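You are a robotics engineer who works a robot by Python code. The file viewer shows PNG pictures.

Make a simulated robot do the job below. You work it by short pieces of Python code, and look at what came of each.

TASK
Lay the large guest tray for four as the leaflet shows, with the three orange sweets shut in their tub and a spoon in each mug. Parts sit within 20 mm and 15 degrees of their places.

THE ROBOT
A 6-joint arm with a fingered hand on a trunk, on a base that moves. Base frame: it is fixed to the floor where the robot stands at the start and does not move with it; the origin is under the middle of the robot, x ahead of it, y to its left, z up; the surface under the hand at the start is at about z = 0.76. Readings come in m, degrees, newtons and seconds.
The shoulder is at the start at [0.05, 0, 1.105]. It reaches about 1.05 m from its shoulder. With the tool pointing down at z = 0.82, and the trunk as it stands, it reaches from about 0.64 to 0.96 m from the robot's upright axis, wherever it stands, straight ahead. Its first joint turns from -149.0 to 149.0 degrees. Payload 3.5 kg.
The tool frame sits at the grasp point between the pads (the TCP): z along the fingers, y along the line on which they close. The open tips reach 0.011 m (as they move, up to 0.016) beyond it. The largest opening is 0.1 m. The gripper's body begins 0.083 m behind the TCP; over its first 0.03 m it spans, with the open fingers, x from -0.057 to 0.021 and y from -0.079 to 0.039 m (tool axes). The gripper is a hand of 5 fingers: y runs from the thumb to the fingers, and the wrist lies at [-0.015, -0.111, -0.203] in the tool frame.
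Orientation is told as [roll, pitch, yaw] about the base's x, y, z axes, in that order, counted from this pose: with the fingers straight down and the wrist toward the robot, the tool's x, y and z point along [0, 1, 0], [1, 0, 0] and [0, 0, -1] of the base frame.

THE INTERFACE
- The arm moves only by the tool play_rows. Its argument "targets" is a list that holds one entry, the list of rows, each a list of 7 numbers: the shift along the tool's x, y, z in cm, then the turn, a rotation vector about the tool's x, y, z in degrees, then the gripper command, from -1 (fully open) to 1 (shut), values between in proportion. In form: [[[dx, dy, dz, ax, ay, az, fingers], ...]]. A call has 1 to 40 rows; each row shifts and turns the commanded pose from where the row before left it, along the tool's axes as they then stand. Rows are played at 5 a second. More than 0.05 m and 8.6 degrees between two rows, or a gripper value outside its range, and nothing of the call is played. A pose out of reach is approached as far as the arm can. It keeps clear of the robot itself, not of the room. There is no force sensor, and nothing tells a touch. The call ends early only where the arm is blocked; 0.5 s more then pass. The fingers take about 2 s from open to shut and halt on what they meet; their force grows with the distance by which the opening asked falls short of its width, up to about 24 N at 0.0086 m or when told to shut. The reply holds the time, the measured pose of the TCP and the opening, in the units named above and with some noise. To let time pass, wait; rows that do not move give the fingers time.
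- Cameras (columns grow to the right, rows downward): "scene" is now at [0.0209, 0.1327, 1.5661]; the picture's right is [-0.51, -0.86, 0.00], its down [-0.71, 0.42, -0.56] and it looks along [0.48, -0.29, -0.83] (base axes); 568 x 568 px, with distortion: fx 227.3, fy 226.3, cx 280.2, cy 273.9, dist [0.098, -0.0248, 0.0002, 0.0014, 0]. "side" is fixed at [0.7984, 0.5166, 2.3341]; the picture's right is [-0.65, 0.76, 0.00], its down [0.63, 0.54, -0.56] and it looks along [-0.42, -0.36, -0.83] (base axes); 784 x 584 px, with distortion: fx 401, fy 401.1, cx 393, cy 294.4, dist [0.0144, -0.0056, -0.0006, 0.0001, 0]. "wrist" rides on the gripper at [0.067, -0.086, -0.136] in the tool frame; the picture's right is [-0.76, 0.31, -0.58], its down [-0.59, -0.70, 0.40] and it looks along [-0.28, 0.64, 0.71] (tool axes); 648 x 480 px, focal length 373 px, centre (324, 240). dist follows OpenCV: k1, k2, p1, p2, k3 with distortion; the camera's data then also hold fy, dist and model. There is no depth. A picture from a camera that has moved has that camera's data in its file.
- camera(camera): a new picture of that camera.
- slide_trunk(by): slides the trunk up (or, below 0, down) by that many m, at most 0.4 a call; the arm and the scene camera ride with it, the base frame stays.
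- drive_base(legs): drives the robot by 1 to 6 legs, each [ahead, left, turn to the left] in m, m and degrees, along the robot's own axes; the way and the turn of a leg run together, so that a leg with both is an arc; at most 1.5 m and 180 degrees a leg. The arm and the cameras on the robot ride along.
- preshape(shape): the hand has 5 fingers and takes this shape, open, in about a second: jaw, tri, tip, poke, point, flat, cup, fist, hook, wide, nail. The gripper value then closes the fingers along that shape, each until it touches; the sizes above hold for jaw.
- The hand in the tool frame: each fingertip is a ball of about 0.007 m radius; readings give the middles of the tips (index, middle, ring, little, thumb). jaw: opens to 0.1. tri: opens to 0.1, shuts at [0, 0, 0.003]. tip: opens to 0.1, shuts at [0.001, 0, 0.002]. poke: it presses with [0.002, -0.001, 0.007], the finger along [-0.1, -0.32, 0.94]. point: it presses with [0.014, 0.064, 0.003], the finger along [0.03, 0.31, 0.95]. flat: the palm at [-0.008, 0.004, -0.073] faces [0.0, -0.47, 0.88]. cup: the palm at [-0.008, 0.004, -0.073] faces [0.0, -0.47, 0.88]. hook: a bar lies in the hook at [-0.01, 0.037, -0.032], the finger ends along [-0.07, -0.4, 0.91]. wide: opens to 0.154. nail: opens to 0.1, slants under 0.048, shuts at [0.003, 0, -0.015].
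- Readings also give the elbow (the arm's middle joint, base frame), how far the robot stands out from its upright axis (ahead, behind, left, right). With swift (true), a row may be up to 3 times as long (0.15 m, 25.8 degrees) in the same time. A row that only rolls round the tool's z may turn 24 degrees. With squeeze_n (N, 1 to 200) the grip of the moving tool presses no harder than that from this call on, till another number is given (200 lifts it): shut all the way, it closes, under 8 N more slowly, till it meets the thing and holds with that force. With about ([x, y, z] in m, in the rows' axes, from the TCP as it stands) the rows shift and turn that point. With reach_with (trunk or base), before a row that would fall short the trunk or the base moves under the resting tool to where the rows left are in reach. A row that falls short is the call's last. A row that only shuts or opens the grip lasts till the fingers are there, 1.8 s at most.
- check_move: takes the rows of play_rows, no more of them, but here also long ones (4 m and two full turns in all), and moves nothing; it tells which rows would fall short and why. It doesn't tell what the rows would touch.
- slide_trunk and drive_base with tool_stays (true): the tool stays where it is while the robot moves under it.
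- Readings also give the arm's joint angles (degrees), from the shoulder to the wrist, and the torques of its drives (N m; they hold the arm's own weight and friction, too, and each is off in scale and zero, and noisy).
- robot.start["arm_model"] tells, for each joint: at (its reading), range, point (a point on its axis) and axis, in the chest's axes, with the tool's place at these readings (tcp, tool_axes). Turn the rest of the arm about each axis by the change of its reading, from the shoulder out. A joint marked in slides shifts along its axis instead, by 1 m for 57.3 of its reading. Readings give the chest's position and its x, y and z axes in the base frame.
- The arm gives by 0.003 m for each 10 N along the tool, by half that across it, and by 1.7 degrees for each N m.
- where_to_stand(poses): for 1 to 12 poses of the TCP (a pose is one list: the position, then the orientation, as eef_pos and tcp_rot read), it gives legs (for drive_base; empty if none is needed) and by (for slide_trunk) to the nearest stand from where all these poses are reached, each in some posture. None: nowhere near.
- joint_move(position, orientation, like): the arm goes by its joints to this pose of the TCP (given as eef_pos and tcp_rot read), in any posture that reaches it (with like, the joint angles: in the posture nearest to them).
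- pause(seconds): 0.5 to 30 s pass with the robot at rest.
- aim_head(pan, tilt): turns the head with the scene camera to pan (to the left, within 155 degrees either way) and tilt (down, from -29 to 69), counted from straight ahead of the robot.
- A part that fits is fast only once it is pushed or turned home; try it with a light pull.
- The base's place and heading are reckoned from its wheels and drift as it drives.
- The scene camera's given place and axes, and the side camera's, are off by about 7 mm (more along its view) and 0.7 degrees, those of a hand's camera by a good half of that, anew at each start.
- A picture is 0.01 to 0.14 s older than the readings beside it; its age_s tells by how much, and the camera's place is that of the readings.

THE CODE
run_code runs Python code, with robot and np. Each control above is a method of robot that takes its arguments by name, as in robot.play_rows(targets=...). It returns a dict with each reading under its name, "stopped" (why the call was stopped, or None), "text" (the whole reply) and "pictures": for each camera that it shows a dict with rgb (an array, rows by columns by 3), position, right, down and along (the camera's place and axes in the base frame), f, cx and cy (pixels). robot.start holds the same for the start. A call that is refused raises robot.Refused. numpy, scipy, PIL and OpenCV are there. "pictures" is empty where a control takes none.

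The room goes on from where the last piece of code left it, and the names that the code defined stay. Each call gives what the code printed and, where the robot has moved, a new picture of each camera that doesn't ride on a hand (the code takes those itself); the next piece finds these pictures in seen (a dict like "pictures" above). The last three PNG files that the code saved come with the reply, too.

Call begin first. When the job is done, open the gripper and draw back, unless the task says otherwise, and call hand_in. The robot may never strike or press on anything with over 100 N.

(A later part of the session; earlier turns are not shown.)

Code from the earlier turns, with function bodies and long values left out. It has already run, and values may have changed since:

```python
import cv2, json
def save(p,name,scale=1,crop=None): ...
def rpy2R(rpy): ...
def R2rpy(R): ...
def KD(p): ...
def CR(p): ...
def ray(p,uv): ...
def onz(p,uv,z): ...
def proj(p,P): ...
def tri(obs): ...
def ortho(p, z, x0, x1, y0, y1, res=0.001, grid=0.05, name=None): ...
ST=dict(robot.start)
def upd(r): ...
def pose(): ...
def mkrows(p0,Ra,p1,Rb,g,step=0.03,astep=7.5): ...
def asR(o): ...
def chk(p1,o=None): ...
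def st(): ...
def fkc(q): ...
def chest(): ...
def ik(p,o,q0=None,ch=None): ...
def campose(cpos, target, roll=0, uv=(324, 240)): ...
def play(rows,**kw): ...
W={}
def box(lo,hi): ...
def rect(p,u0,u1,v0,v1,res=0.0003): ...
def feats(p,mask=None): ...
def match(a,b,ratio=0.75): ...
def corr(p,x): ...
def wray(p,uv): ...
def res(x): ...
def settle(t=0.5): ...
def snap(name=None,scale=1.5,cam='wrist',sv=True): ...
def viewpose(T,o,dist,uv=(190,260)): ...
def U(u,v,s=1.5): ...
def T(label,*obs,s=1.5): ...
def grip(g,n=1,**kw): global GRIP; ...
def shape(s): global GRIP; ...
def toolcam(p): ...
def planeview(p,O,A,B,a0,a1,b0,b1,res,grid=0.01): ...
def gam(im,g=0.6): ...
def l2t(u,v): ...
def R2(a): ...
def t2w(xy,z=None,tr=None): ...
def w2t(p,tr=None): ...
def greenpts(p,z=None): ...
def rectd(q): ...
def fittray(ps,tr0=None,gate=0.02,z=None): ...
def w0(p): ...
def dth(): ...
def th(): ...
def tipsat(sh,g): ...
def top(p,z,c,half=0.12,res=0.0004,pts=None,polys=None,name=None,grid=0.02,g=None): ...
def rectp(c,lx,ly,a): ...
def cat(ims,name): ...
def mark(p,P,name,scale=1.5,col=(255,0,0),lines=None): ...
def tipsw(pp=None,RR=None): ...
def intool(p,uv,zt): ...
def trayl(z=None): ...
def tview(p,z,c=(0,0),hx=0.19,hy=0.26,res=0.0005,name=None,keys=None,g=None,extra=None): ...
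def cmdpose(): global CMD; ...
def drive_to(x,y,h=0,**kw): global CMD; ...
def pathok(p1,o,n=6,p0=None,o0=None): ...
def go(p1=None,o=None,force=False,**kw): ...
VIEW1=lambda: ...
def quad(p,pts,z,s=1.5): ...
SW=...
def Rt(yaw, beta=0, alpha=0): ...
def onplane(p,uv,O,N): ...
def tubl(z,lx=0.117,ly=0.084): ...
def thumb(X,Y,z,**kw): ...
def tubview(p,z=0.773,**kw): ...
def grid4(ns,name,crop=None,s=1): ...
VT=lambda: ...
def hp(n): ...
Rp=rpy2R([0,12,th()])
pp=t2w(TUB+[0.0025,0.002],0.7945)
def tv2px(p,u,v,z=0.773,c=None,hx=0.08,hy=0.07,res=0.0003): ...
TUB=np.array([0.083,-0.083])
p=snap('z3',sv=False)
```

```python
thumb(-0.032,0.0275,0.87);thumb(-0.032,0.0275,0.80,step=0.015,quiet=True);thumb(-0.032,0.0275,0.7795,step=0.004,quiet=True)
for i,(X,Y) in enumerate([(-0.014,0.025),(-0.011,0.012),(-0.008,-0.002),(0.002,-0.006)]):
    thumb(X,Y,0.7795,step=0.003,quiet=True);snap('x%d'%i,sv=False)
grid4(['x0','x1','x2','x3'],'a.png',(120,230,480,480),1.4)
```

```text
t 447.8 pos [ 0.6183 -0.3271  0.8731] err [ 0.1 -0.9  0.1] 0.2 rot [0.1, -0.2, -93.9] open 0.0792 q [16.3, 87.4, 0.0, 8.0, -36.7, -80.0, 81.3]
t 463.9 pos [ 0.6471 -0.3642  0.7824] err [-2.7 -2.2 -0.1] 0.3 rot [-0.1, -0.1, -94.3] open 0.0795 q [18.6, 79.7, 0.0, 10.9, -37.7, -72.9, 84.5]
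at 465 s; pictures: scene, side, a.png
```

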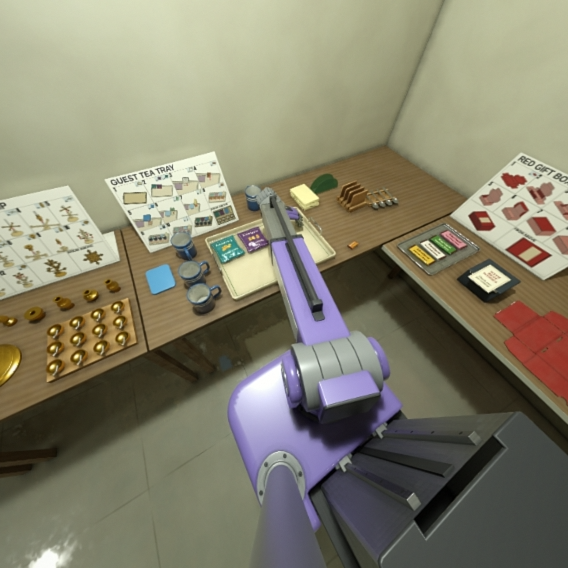

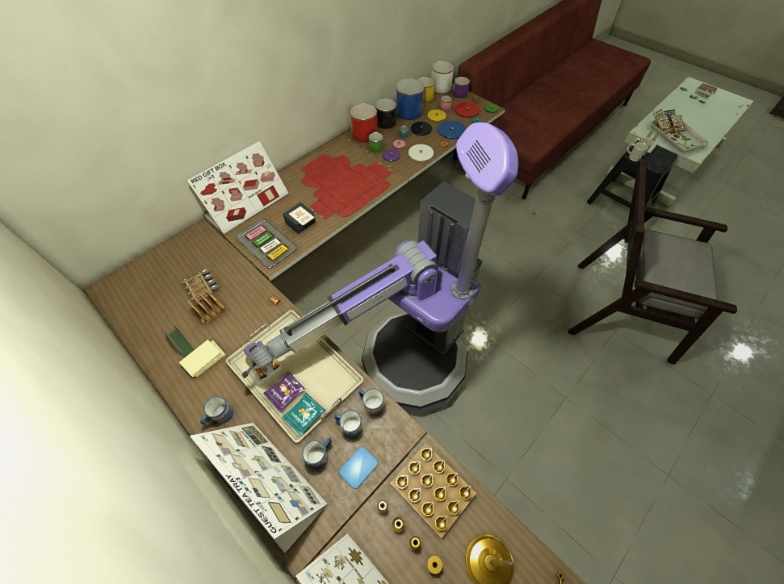

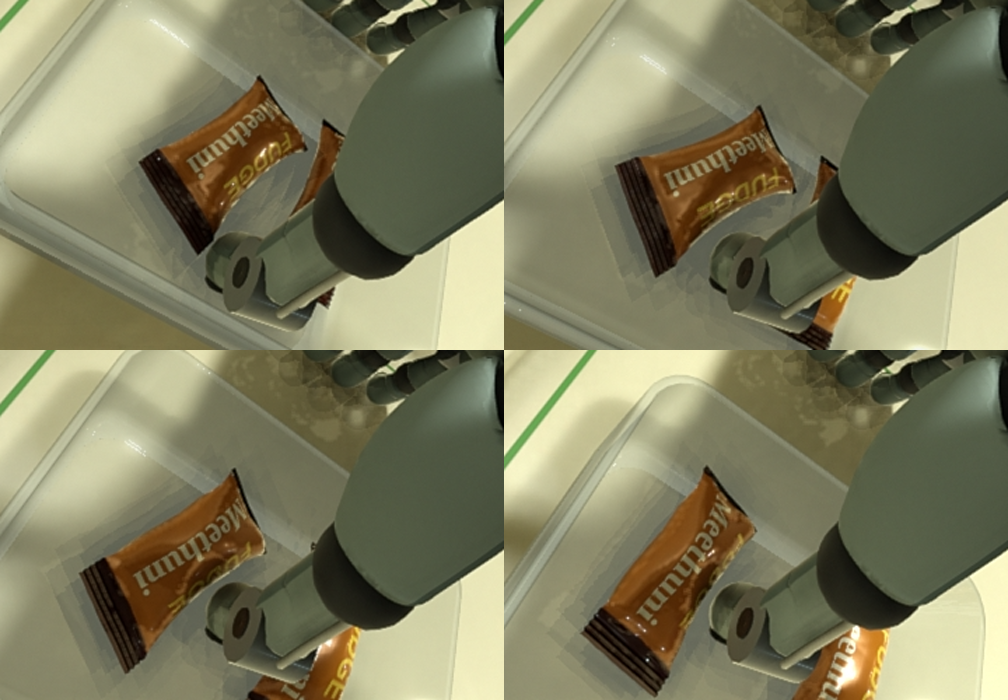

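```python
thumb(0.011,-0.005,0.779,step=0.003,quiet=True);snap('x0',sv=False)
thumb(0.0,-0.005,0.7805,step=0.004,quiet=True);thumb(0.0,-0.005,0.87,step=0.02,quiet=True);VT();p=snap('z4',sv=False);fittray(p)
cat([tubview(p,0.81),tubview(p)],'b.png')
```

```text
t 476.3 pos [ 0.6466 -0.3329  0.9201] err [-0.3 -1.7  0.1] 0.2 rot [0.0, 14.8, -50.1] open 0.0795 q [23.9, 93.6, 0.0, 9.1, -9.9, -73.5, 26.9]
tray [ 0.5749 -0.2157] -3.99 n back/front/left/right 784 0 0 385 rms 0.76
at 477 s; pictures: scene, side, b.png
```

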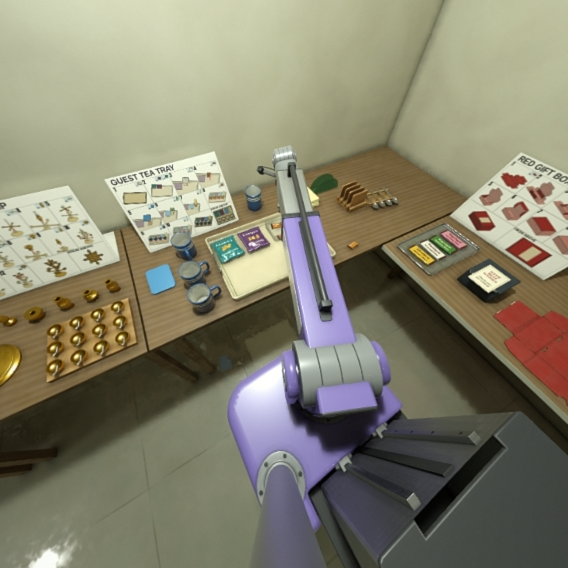

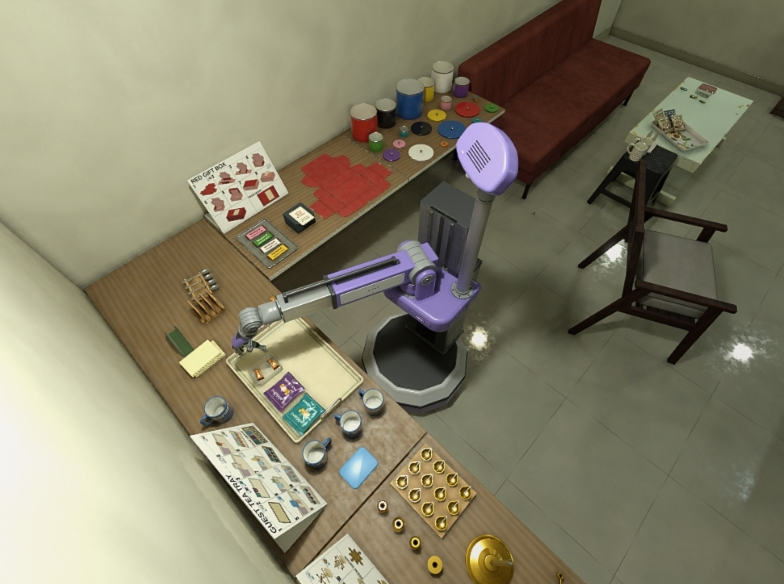

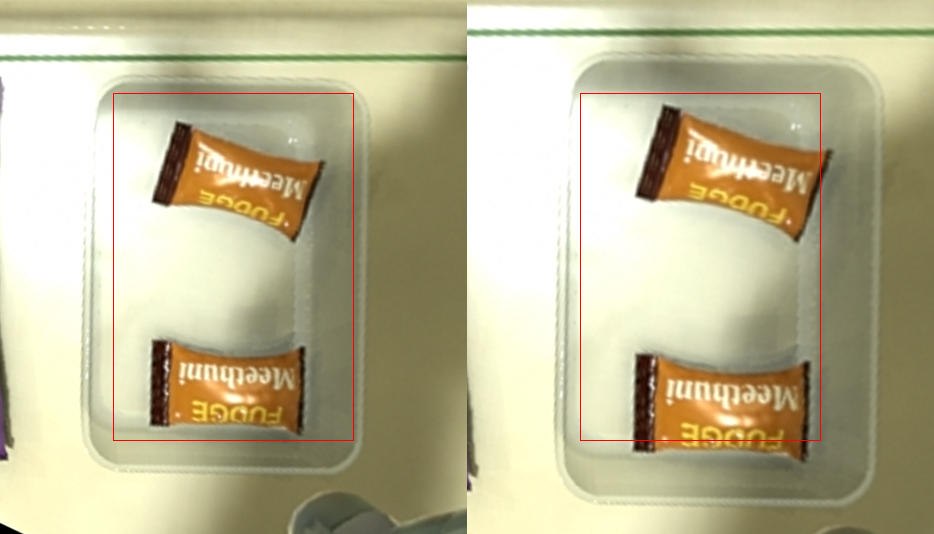

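```python
TUB=np.array([0.081,-0.0825])
thumb(-0.003,-0.024,0.87);thumb(-0.003,-0.024,0.80,step=0.015,quiet=True);thumb(-0.003,-0.024,0.779,step=0.004,quiet=True)
thumb(0.004,-0.024,0.7785,step=0.003,quiet=True);thumb(0.016,-0.017,0.7785,step=0.003,quiet=True);snap('x0',sv=False)
thumb(0.002,-0.017,0.7805,step=0.004,quiet=True);thumb(0.002,-0.017,0.87,step=0.02,quiet=True);VT();p=snap('z5',sv=False)
cat([tubview(p,0.81),tubview(p)],'b.png')
```

```text
t 481.7 pos [ 0.6417 -0.3791  0.8732] err [ 0.1 -0.1  0.2] 0.3 rot [0.2, 0.0, -93.8] open 0.0795 q [20.2, 87.5, 0.0, 10.2, -36.0, -77.7, 78.0]
t 499.2 pos [ 0.6473 -0.3332  0.9205] err [ 0.4 -2.   0.5] 0.4 rot [-0.1, 14.7, -50.2] open 0.0792 q [23.9, 93.7, 0.0, 9.2, -10.0, -73.7, 26.9]
at 500 s; pictures: scene, side, b.png
```

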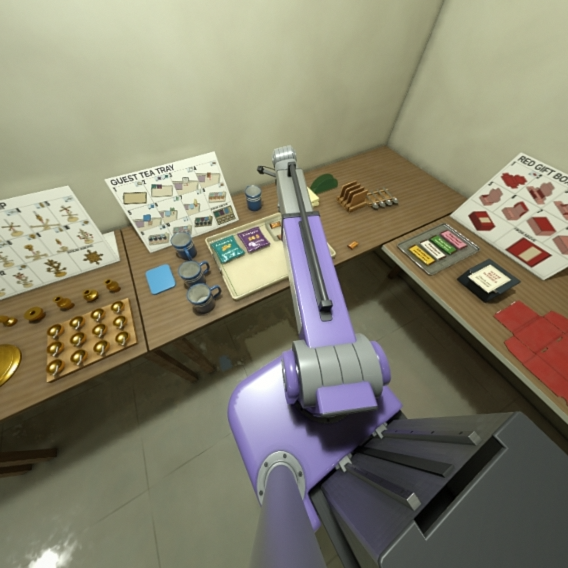

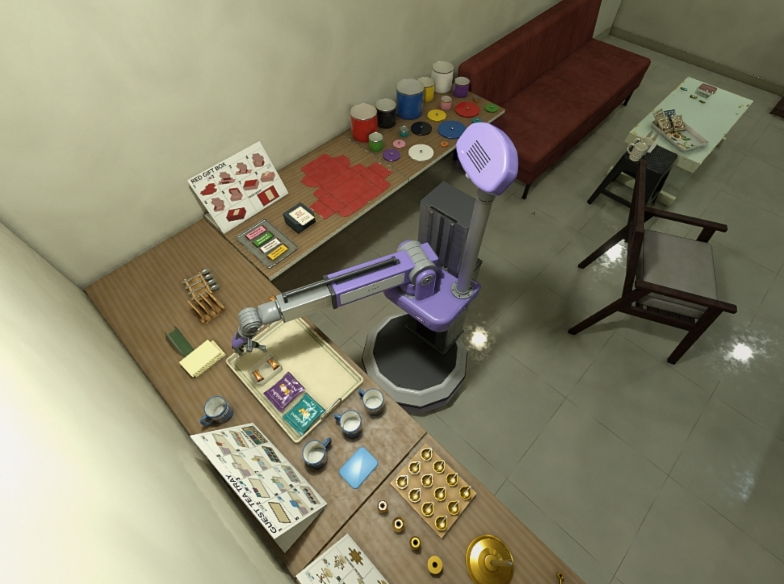

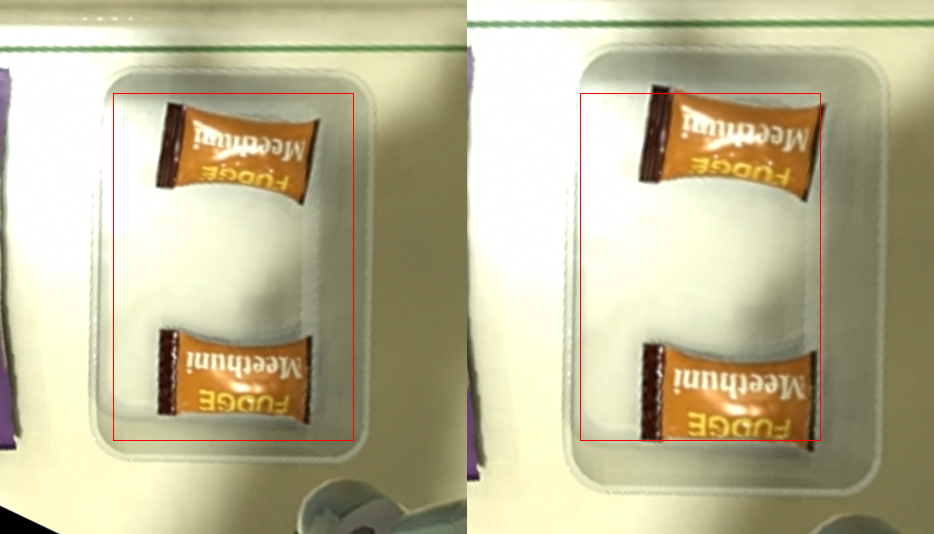

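```python
TUB=np.array([0.0815,-0.0835])
shape('tri')
c,a=SW[2];R=Rt(a,0);pg=np.r_[c,0.7745]
go([0.52,-0.5,0.92],[0,5,-20],g=0.15,quiet=True);go(pg+[0,0,0.07],R);go(pg+[0,0,0.02],R,step=0.02);p=snap('y0',sv=False)
im=top(p,0.7675,c,half=0.05,res=0.00025,pts=tipsw(pg)[[0,1,4]],polys=[rectp(c,0.03,0.051,a)],name='b.png',grid=0.01,g=0.7)
go(pg,R,step=0.005);grip(0.28);print(ST['opening'],ST['fingertips']);snap('y1',sv=False)
pg=pg+R@[0,0.05,0];go(pg,R,step=0.005);snap('y2',sv=False)
grid4(['y1','y2'],'a.png',(230,200,430,400),2.8)
```

```text
t 508.1 pos [ 0.3973 -0.5539  0.8452] err [ 0.6 -0.4  0.7] 0.4 rot [-0.1, -0.2, 6.6] open 0.0436 q [63.3, 84.7, 0.0, 7.6, 36.3, -74.1, -77.4]
t 509.7 pos [ 0.3951 -0.5546  0.7945] err [-1.6 -1.1  0. ] 0.2 rot [-0.1, 0.1, 7.1] open 0.0436 q [63.3, 80.2, 0.0, 8.0, 36.9, -70.7, -80.6]
t 511.7 pos [ 0.3979 -0.552   0.7764] err [1.2 1.5 1.9] 0.2 rot [-0.1, 0.1, 7.1] open 0.0436 q [63.1, 78.3, 0.0, 8.1, 37.3, -69.1, -81.7]
0.0356 [[0.0094, 0.0255, 0.004], [-0.0088, 0.0252, 0.0045], [-0.0245, -0.0173, -0.041], [-0.034, -0.0153, -0.049], [0.0011, -0.0262, 0.0027]]
t 515.9 pos [ 0.4453 -0.5474  0.7739] err [-1.   0.1 -0.6] 0.2 rot [-0.1, 0.1, 7.1] open 0.0356 q [58.9, 78.5, 0.0, 9.2, 36.8, -66.8, -78.0]
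at 516 s; pictures: scene, side, b.png, a.png
```

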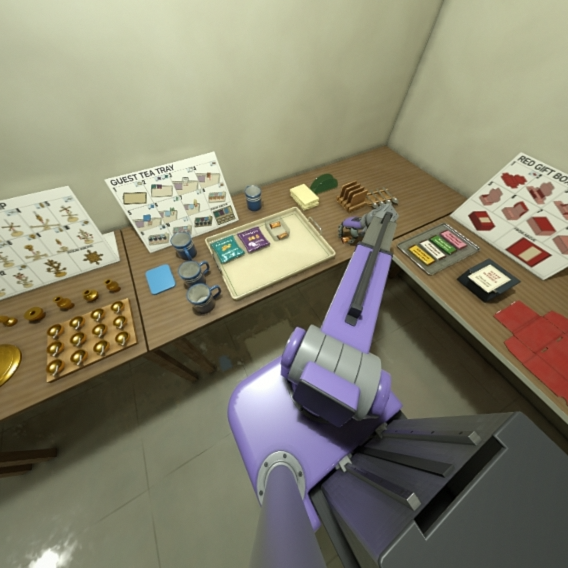

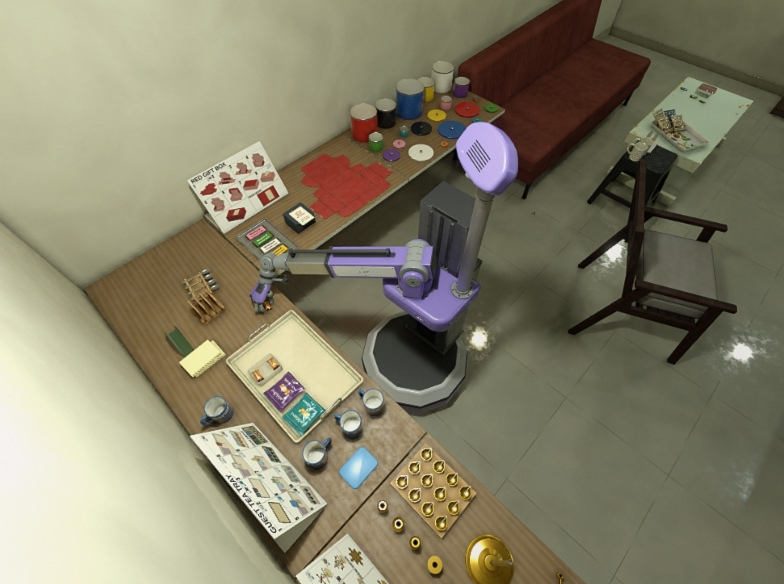

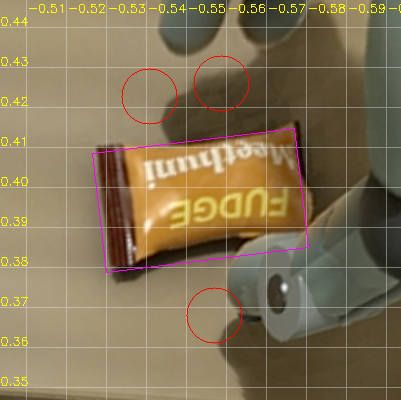

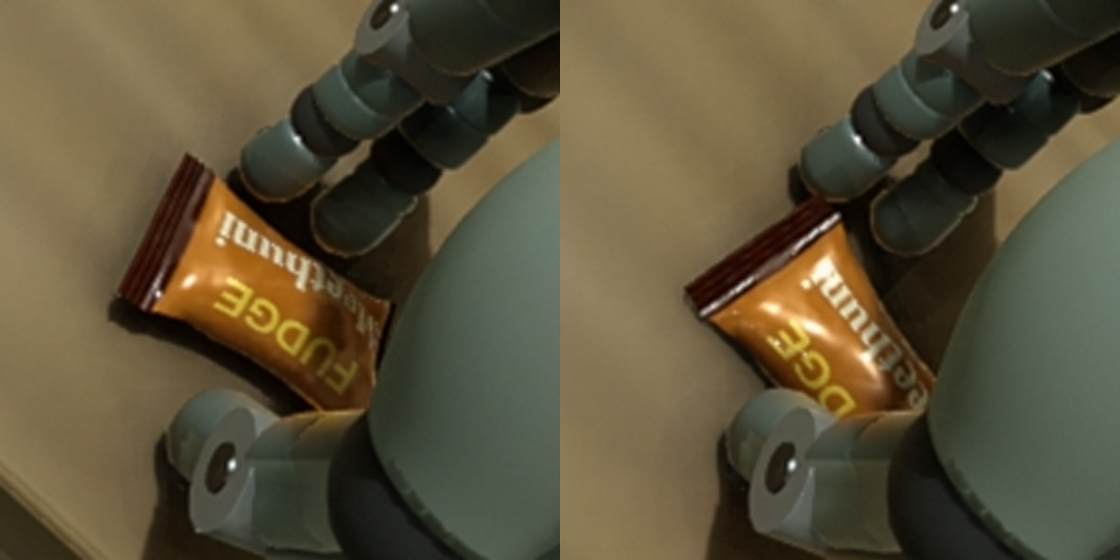

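```python
grip(0.1);go(pg+[0,0,0.05],R,step=0.01,quiet=True);go([0.45,-0.58,0.87],[0,10,-15],quiet=True);p=snap('y3')
```

```text
at 521 s; pictures: scene, side, y3.png
```

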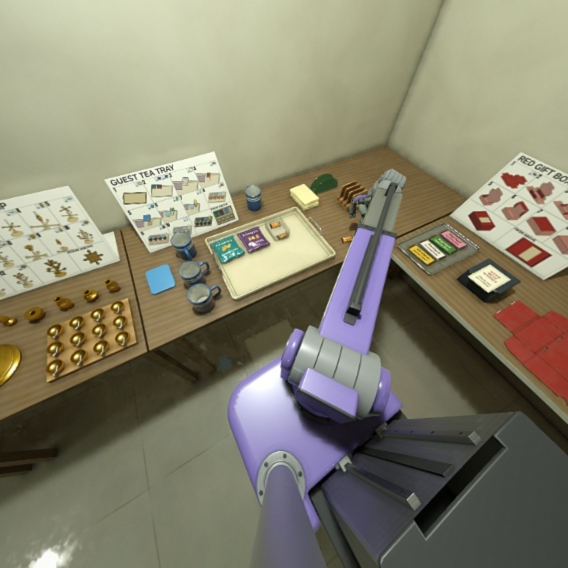

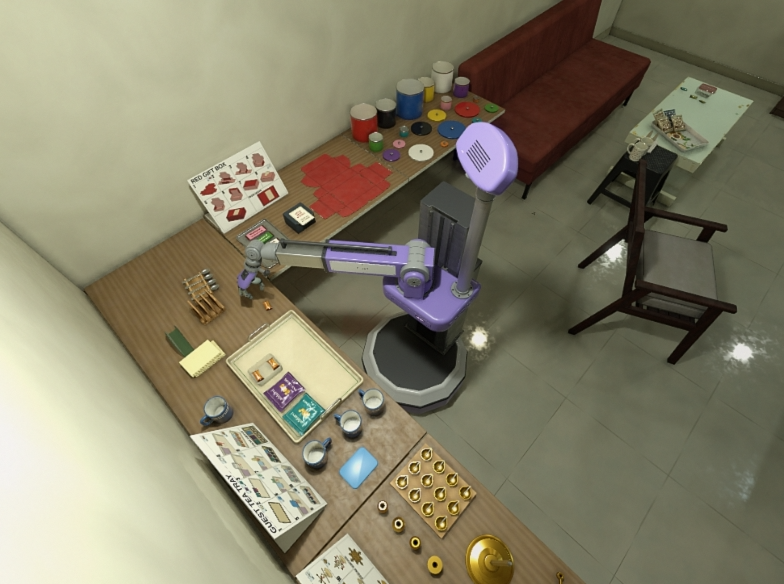

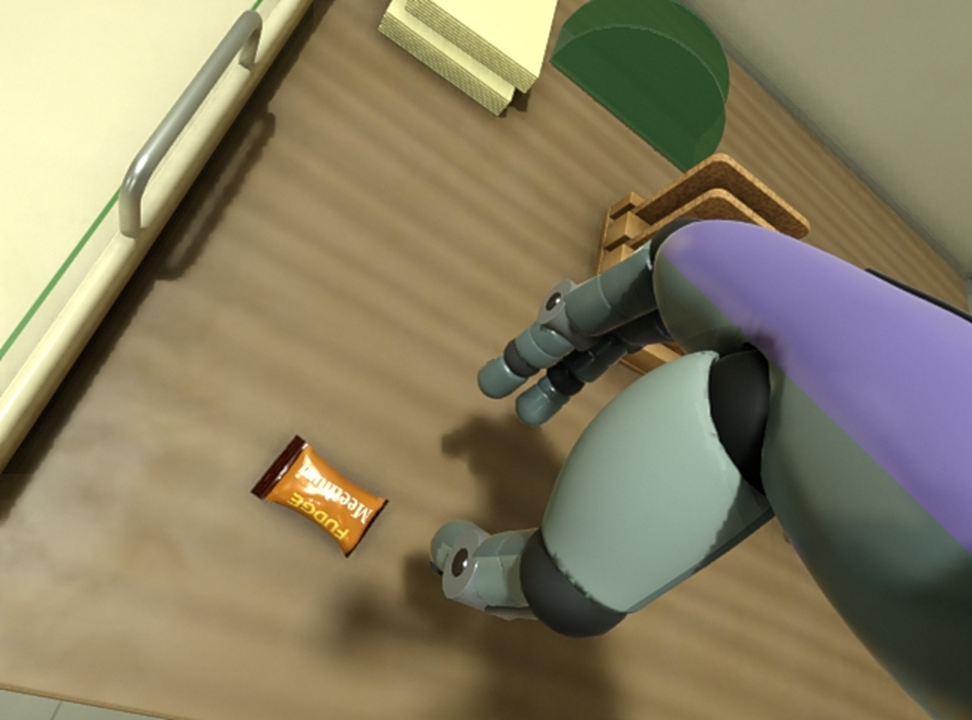

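```python
c,a=quad(W['y3'],[(297,435),(389,501),(347,558),(250,491)],0.7675)
R=Rt(a,0);pg=np.r_[c,0.7745]+R@[0.0,0.0,0]
go(pg+[0,0,0.02],R,step=0.02,g=0.15)
go(pg,R,step=0.005);snap('y0',sv=False)
grip(1,squeeze_n=8);grip(1);print(ST['opening'],ST['fingertips']);snap('y1',sv=False)
go(pg+[0,0,0.015],R,step=0.005);snap('y2',sv=False);print(ST['opening'],ST['fingertips'])
settle(10);snap('y4',sv=False);print(ST['opening'],ST['fingertips'])
grid4(['y0','y1','y2','y4'],'a.png',(230,200,430,380),2.8)
```

```text
[ 0.4386 -0.5551] across 0.051 along 0.0301 ang -18.6 -21.8
t 523.1 pos [ 0.4382 -0.5548  0.7946] err [-0.4  0.3  0.1] 0.4 rot [-0.1, 0.2, -19.5] open 0.0425 q [57.4, 79.8, 0.0, 6.6, 27.8, -52.7, -50.1]
t 524.9 pos [ 0.4381 -0.5539  0.7757] err [-0.5  1.2  1.2] 0.4 rot [-0.1, 0.2, -19.5] open 0.0425 q [57.4, 77.9, 0.0, 6.8, 28.5, -51.1, -51.2]
0.0171 [[0.0089, 0.0135, 0.0027], [-0.0074, 0.0152, 0.0046], [-0.0234, -0.0206, -0.0533], [-0.0318, -0.0169, -0.0624], [0.0006, -0.0132, 0.0027]]
t 529.8 pos [ 0.4401 -0.5554  0.7894] err [ 1.5 -0.3 -0.1] 0.2 rot [0.0, 0.2, -19.9] open 0.0 q [57.3, 79.2, 0.0, 6.7, 27.6, -52.0, -49.6]
0.0 [[0.0083, 0.0051, 0.002], [-0.0098, 0.0044, 0.0029], [-0.0239, -0.0168, -0.0418], [-0.0334, -0.0159, -0.0493], [0.0006, -0.0042, 0.0019]]
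0.0 [[0.0084, 0.0043, 0.0011], [-0.0092, 0.0039, 0.0031], [-0.0223, -0.0203, -0.0544], [-0.0312, -0.0176, -0.0632], [-0.0007, -0.0027, 0.0014]]
at 540 s; pictures: scene, side, a.png
```

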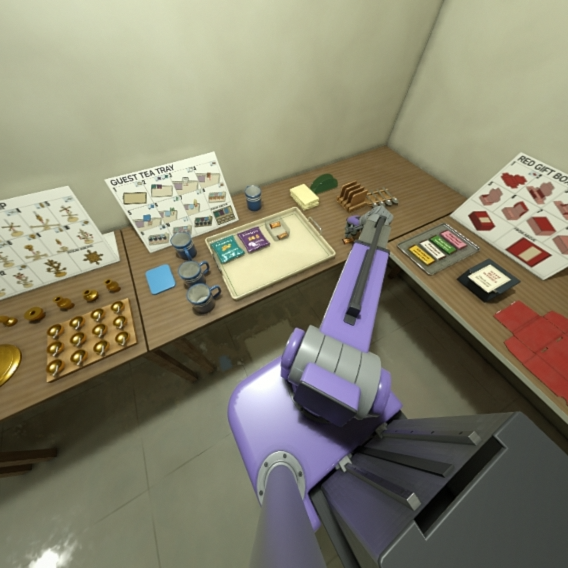

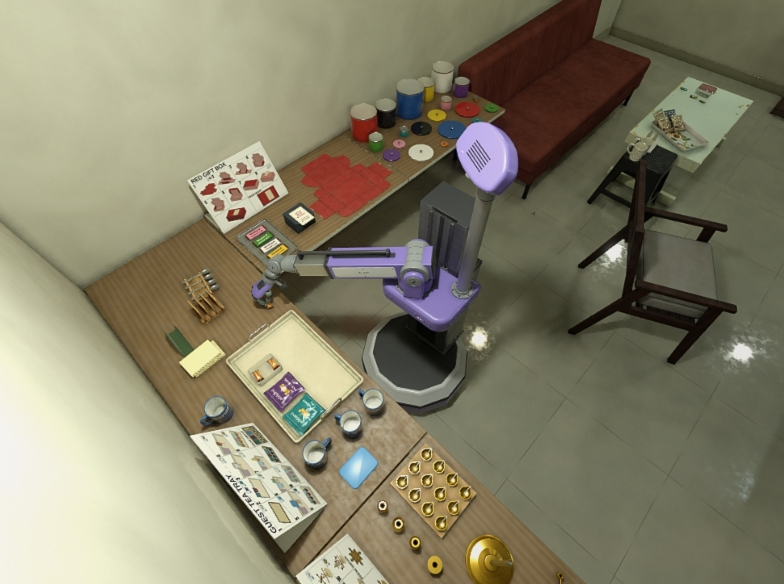

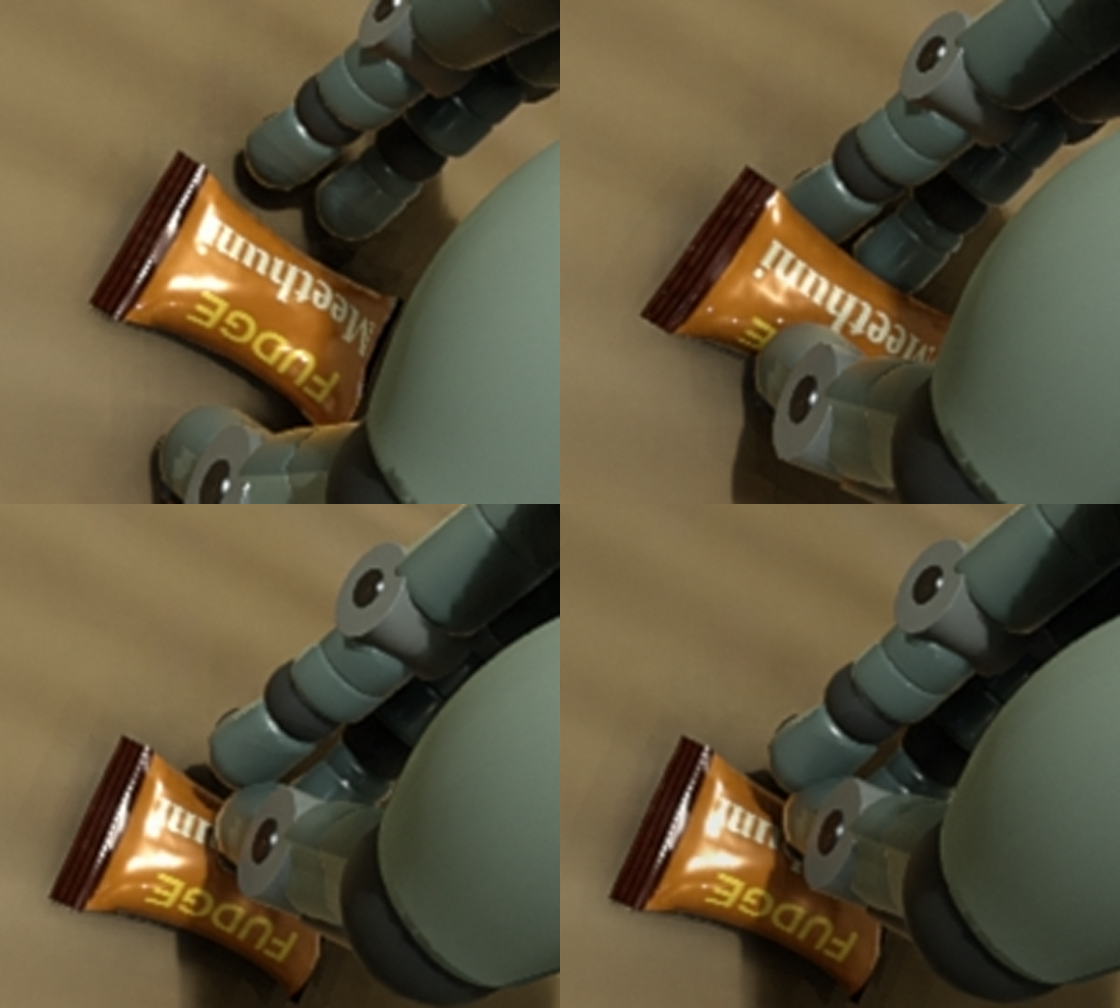

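```python
go(pg+[0,0,0.05],R,step=0.01,quiet=True);shape('nail');go([0.45,-0.58,0.87],[0,10,-15],g=0.15,quiet=True);p=snap('y3',sv=False)
print(ST['opening'],ST['fingertips'])
def findsweet(p,c0,z=0.7675):
    res=0.0004;h=0.06
    im=ortho(p,z,c0[0]-h,c0[0]+h,c0[1]-h,c0[1]+h,res,0).astype(float)
    r_,g_,b_=im[...,0],im[...,1],im[...,2]
    m=((r_>1.45*g_)&(r_>25)|((r_-b_>110)&(r_>1.25*g_))).astype(np.uint8)
    m=cv2.morphologyEx(m,cv2.MORPH_CLOSE,np.ones((5,5),np.uint8));m=cv2.morphologyEx(m,cv2.MORPH_OPEN,np.ones((3,3),np.uint8))
    cs,_=cv2.findContours(m,cv2.RETR_EXTERNAL,cv2.CHAIN_APPROX_NONE);cn=max(cs,key=cv2.contourArea)
    B=cv2.boxPoints(cv2.minAreaRect(cn));P=np.c_[c0[0]+h-B[:,1]*res,c0[1]+h-B[:,0]*res]
    e=[P[1]-P[0],P[2]-P[1]];e.sort(key=np.linalg.norm);d=e[0]*np.sign(e[0][0])
    return P.mean(0),np.degrees(np.arctan2(d[1],d[0])),[np.linalg.norm(x).round(4) for x in e]
c,a,sz=findsweet(p,c);print(c,a,sz)
top(p,0.7675,c,half=0.05,res=0.00025,polys=[rectp(c,0.03,0.051,a)],name='b.png',grid=0.01,g=0.8);
```

```text
0.0429 [[0.002, 0.029, -0.0139], [-0.0085, -0.0123, -0.0321], [-0.0229, -0.0176, -0.0411], [-0.0333, -0.0161, -0.0487], [0.0008, -0.0275, -0.0133]]
[ 0.4304 -0.5567] -12.324734195555052 [np.float64(0.029), np.float64(0.0521)]
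at 544 s; pictures: scene, side, b.png
```

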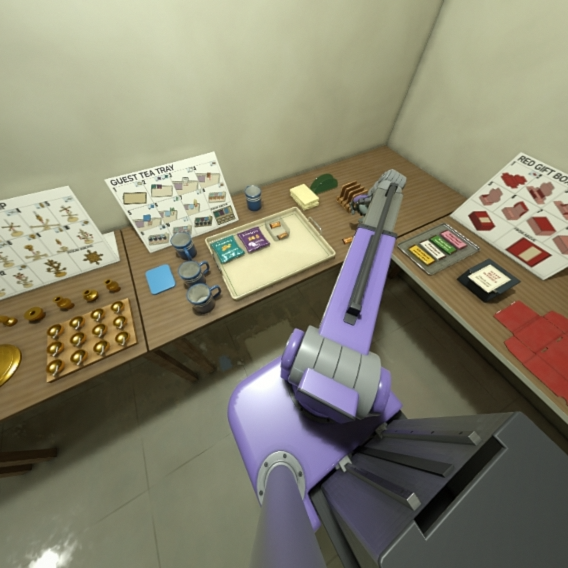

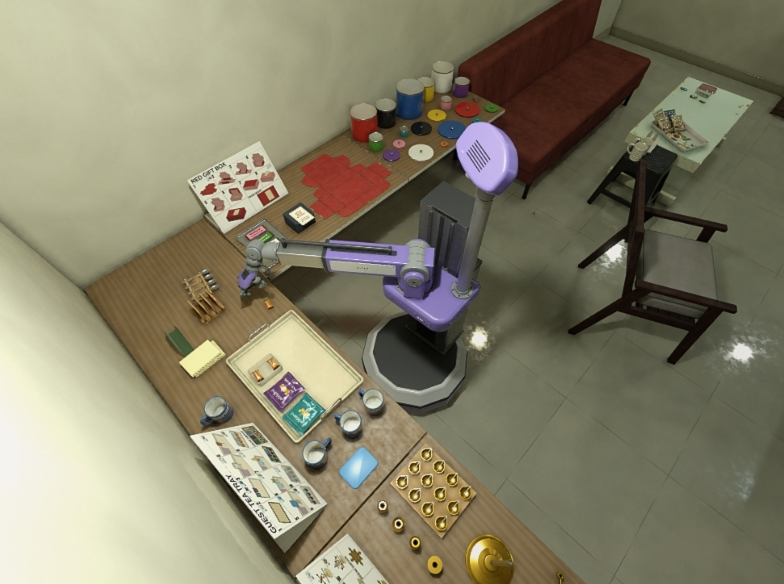

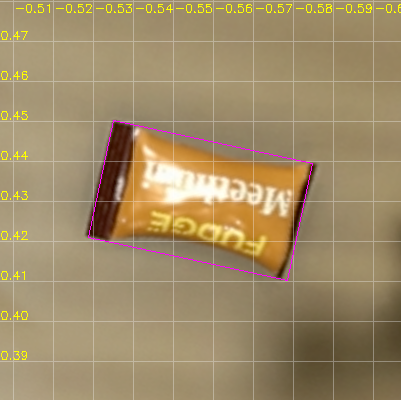

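```python
R=Rt(a,0);pg=np.r_[c,0.7535]-R@[0.0015,0.0005,0]
go(pg+[0,0,0.03],R,step=0.02)
for dz in (0.006,0.003,0.0): go(pg+[0,0,dz],R,step=0.006,fb=0);print(ST['joint torques'],ST['fingertips'][0],ST['fingertips'][4])
snap('y0',sv=False)
grip(1,squeeze_n=5);print(ST['opening'],ST['fingertips']);snap('y1',sv=False)
go(pg+[0,0,0.016],R,step=0.008);snap('y2',sv=False);print(ST['opening'],ST['fingertips'])
settle(10);snap('y4',sv=False);print(ST['opening'],ST['fingertips'])
grid4(['y0','y1','y2','y4'],'a.png',(240,200,440,400),2.8)
```

```text
t 546.1 pos [ 0.4285 -0.5593  0.7839] err [-1.1 -1.2  0.4] 0.4 rot [0.3, -0.2, -12.3] open 0.0432 q [59.4, 78.8, 0.0, 7.3, 32.5, -56.5, -60.4]
t 548.0 pos [ 0.4286 -0.5579  0.7591] err [-1.   0.2 -0.4] 0.2 rot [-0.2, 0.0, -12.4] open 0.0432 q [59.2, 76.5, 0.0, 7.4, 32.9, -54.2, -61.7]
[-0.42, 16.04, 0.13, -8.8, 0.8, 0.25, 0.06] [0.002, 0.029, -0.0139] [0.0008, -0.0275, -0.0133]
t 549.2 pos [ 0.4299 -0.5587  0.7566] err [ 0.3 -0.6  0.1] 0.2 rot [-0.2, 0.0, -12.4] open 0.0432 q [59.2, 76.3, 0.0, 7.5, 33.0, -54.0, -61.8]
[-0.85, 15.7, -0.13, -8.85, 0.78, 0.29, 0.03] [0.002, 0.029, -0.0139] [0.0008, -0.0275, -0.0133]
t 550.2 pos [ 0.4293 -0.5587  0.7544] err [-0.3 -0.6  0.9] 0.2 rot [-0.2, 0.1, -12.4] open 0.0431 q [59.1, 76.1, 0.0, 7.5, 32.9, -53.8, -61.9]
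[-1.06, 13.95, 0.07, -7.35, 0.83, 0.12, -0.04] [0.002, 0.029, -0.0139] [0.0008, -0.028, -0.0144]
0.0222 [[0.0032, 0.0172, -0.0151], [-0.0089, -0.0133, -0.0352], [-0.0237, -0.0175, -0.0425], [-0.0331, -0.0159, -0.0514], [0.0023, -0.0204, -0.0149]]
t 553.3 pos [ 0.4293 -0.5571  0.7687] err [-0.3  1.  -0.8] 0.2 rot [-0.2, -0.1, -12.4] open 0.0202 q [59.2, 77.4, 0.0, 7.3, 32.5, -55.0, -61.0]
0.0202 [[0.003, 0.0169, -0.0136], [-0.0086, -0.0156, -0.0461], [-0.0227, -0.0186, -0.0522], [-0.0322, -0.017, -0.0603], [0.0018, -0.0185, -0.015]]
0.0204 [[0.003, 0.0169, -0.0136], [-0.0086, -0.0156, -0.0461], [-0.0229, -0.0189, -0.0524], [-0.031, -0.0168, -0.0598], [0.0018, -0.0185, -0.015]]
at 563 s; pictures: scene, side, a.png
```

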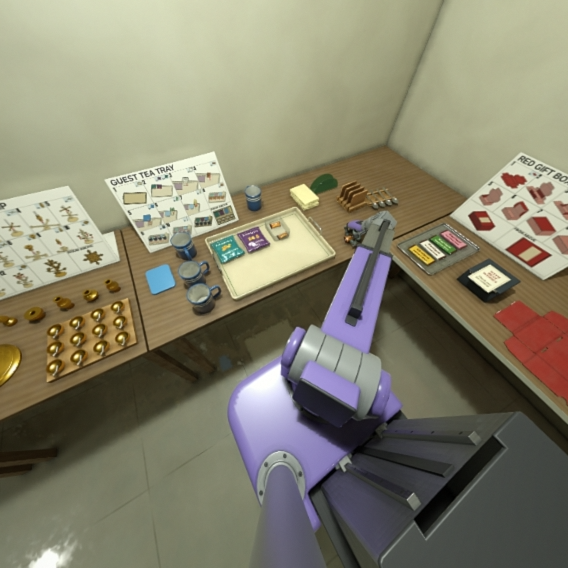

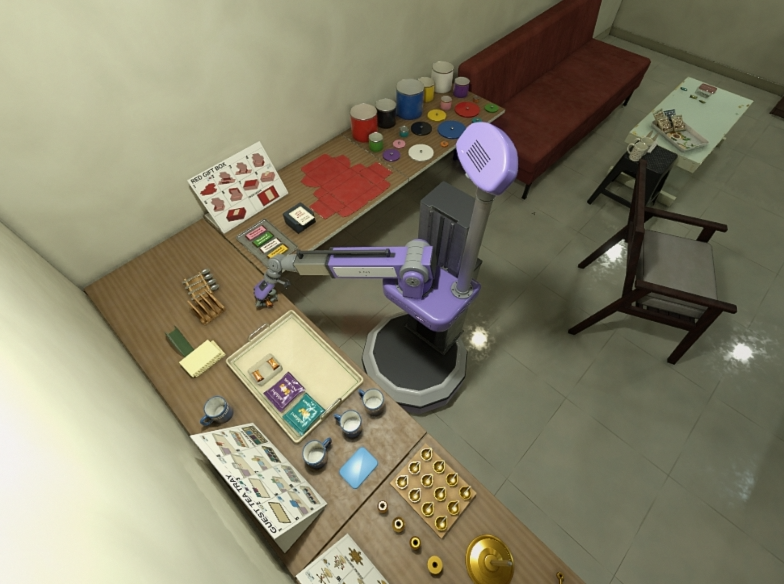

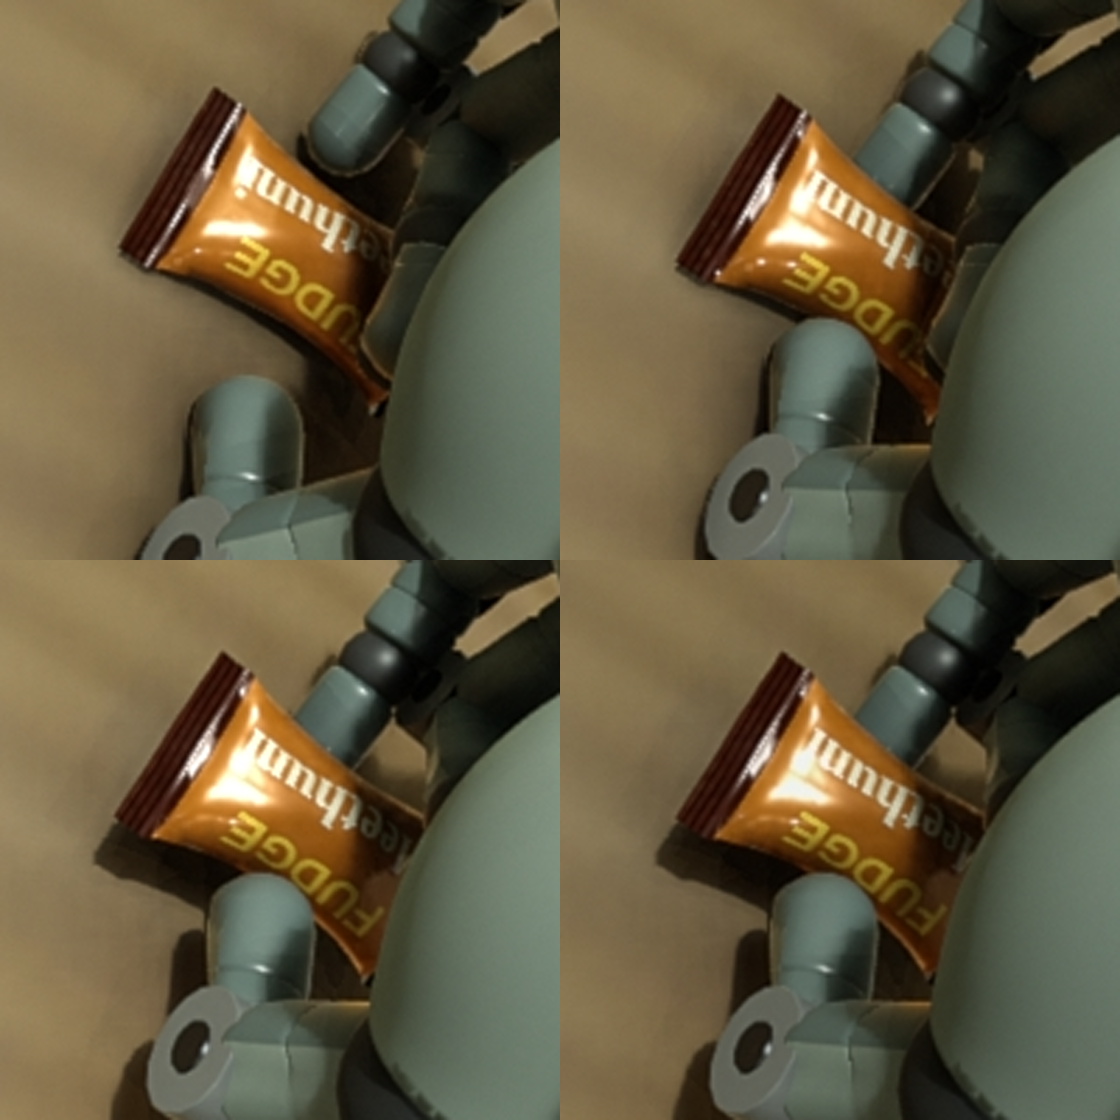

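```python
go(pg+[0,0,0.10],R,step=0.012)
Rp=rpy2R([0,0,th()]);pp=t2w(TUB+[0.002,-0.001],0.7785)
go(pp+[0,0,0.075],Rp,step=0.02);print(ST['opening']);snap('y5',sv=False)
go(pp+[0,0,0.03],Rp,step=0.012);snap('y6',sv=False)
go(pp+[0,0,0.01],Rp,step=0.006);snap('y7',sv=False);print(ST['opening'])
grid4(['y6','y7'],'a.png',(130,140,490,480),1.7)
```

```text
t 565.9 pos [ 0.4297 -0.558   0.8533] err [ 0.1  0.1 -0.2] 0.3 rot [-0.3, 0.0, -12.3] open 0.0204 q [59.1, 85.4, 0.0, 6.6, 29.9, -61.8, -56.1]
t 571.1 pos [ 0.6531 -0.3059  0.8549] err [0.9 0.1 1.4] 0.4 rot [0.4, 0.1, -4.0] open 0.0204 q [27.7, 85.5, 0.0, 6.6, 18.4, -52.6, -30.9]
0.0204
t 572.8 pos [ 0.6523 -0.3056  0.8083] err [ 0.1  0.4 -0.2] 0.4 rot [0.4, 0.1, -4.0] open 0.0204 q [27.7, 81.0, 0.0, 6.8, 19.6, -48.4, -32.8]
t 574.5 pos [ 0.6522 -0.3067  0.7894] err [-0.  -0.7  0.9] 0.3 rot [-0.3, 0.0, -4.0] open 0.0204 q [27.5, 79.2, 0.0, 7.0, 19.6, -46.1, -33.5]
0.0204
at 574 s; pictures: scene, side, a.png
```

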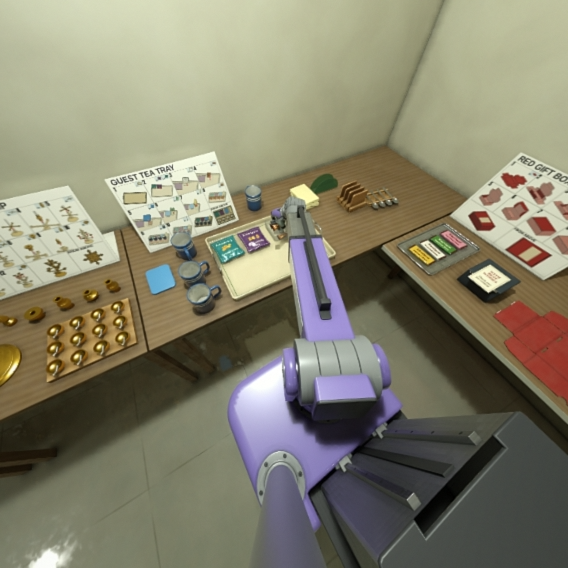

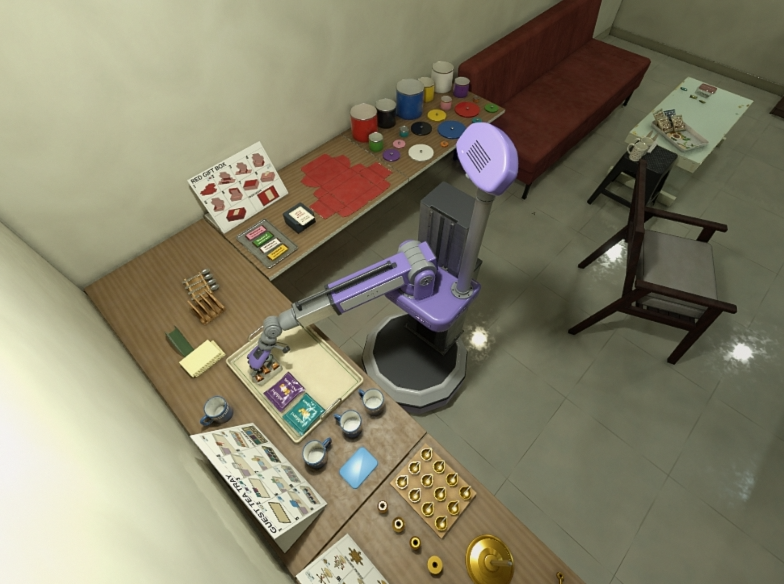

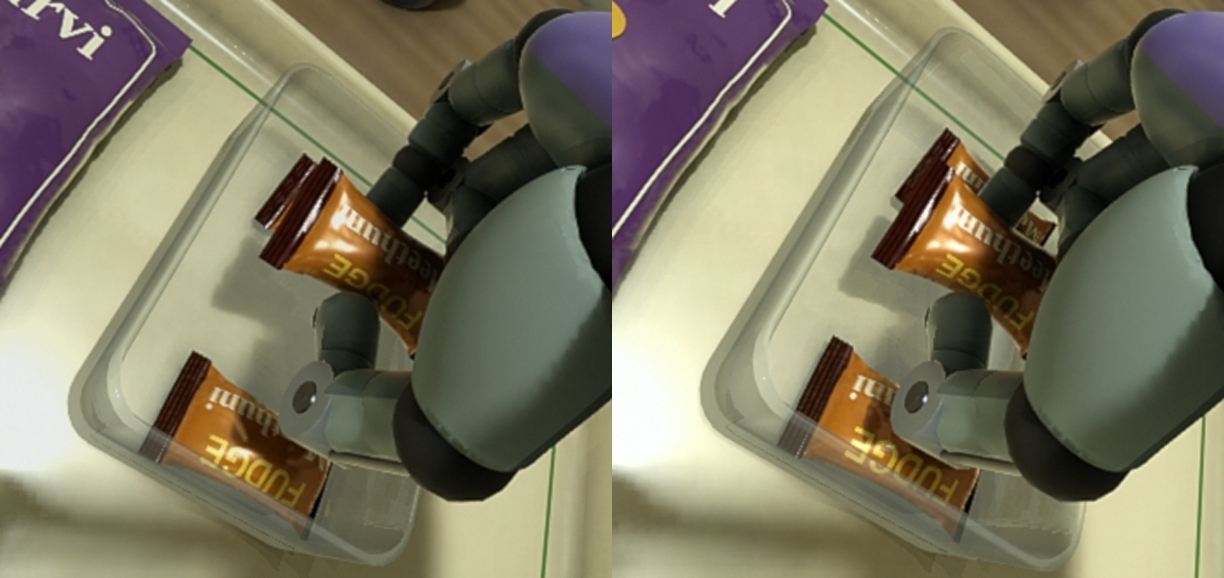

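```python
go(pp+[0,0,0.0005],Rp,step=0.003);snap('y8',sv=False);print(ST['joint torques'])
grip(0.36);print(ST['opening']);snap('y9',sv=False)
grid4(['y8','y9'],'a.png',(130,140,490,480),1.7)
```

```text
t 576.3 pos [ 0.6521 -0.3059  0.7784] err [-0.1  0.1 -0.6] 0.3 rot [-0.3, 0.0, -4.0] open 0.0204 q [27.5, 78.2, 0.0, 7.0, 19.9, -45.2, -33.9]
[-0.4, 15.82, -0.23, -8.43, 0.41, 0.41, -0.06]
0.0305
at 578 s; pictures: scene, side, a.png
```

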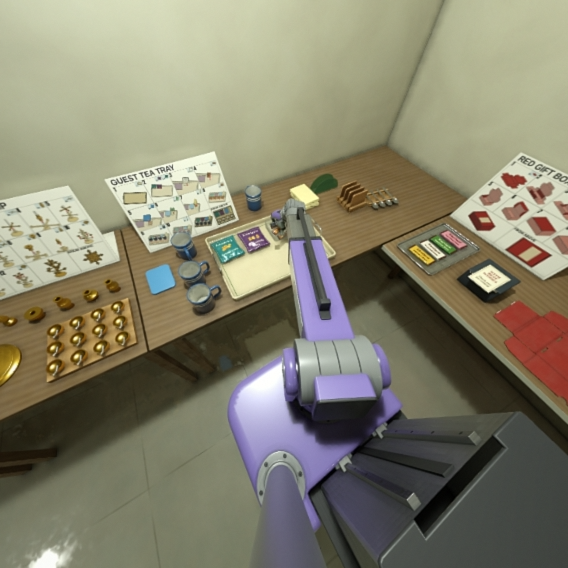

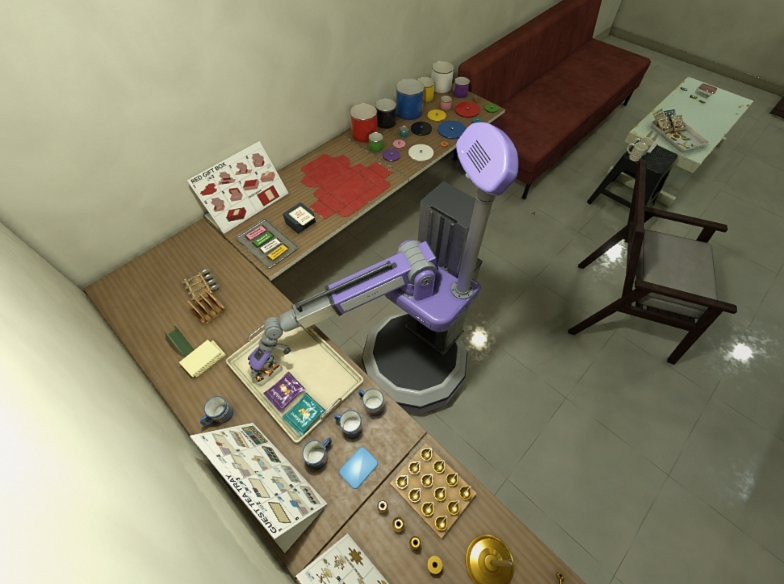

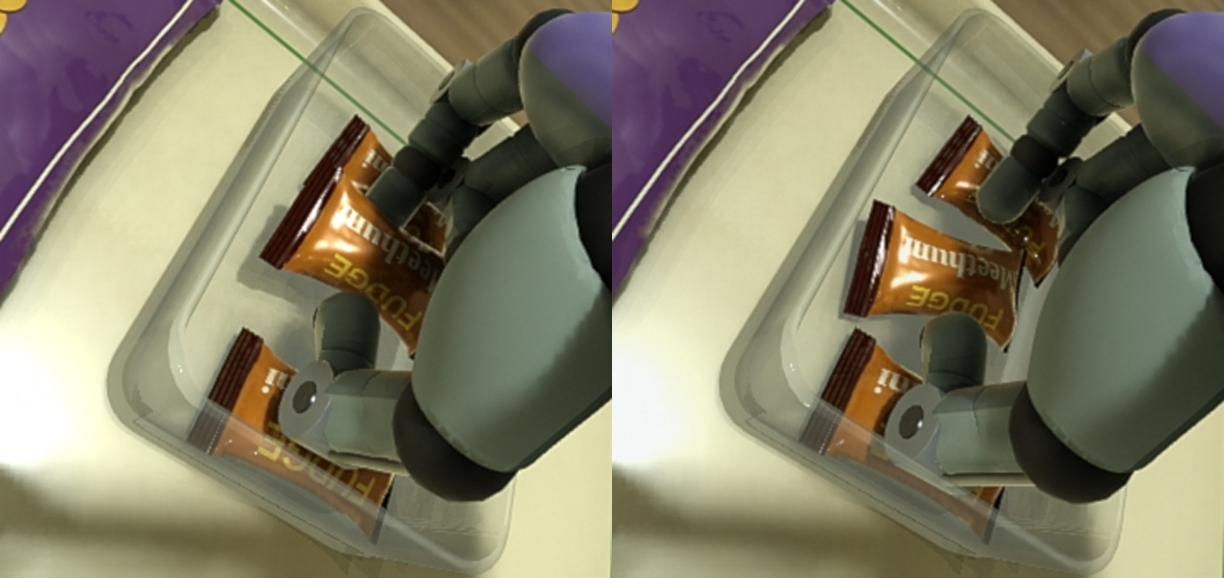

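```python
go(pp+[0,0,0.08],Rp,step=0.01,quiet=True);VT();p=snap('z6',sv=False);fittray(p)
cat([tubview(p,0.81),tubview(p,0.775)],'b.png')
```

```text
t 582.8 pos [ 0.6462 -0.331   0.9209] err [-0.7  0.2  0.9] 0.2 rot [0.2, 14.9, -50.0] open 0.0325 q [24.0, 93.7, 0.0, 9.1, -9.6, -73.7, 26.7]
tray [ 0.5761 -0.2177] -3.98 n back/front/left/right 795 0 0 478 rms 0.78
at 583 s; pictures: scene, side, b.png
```

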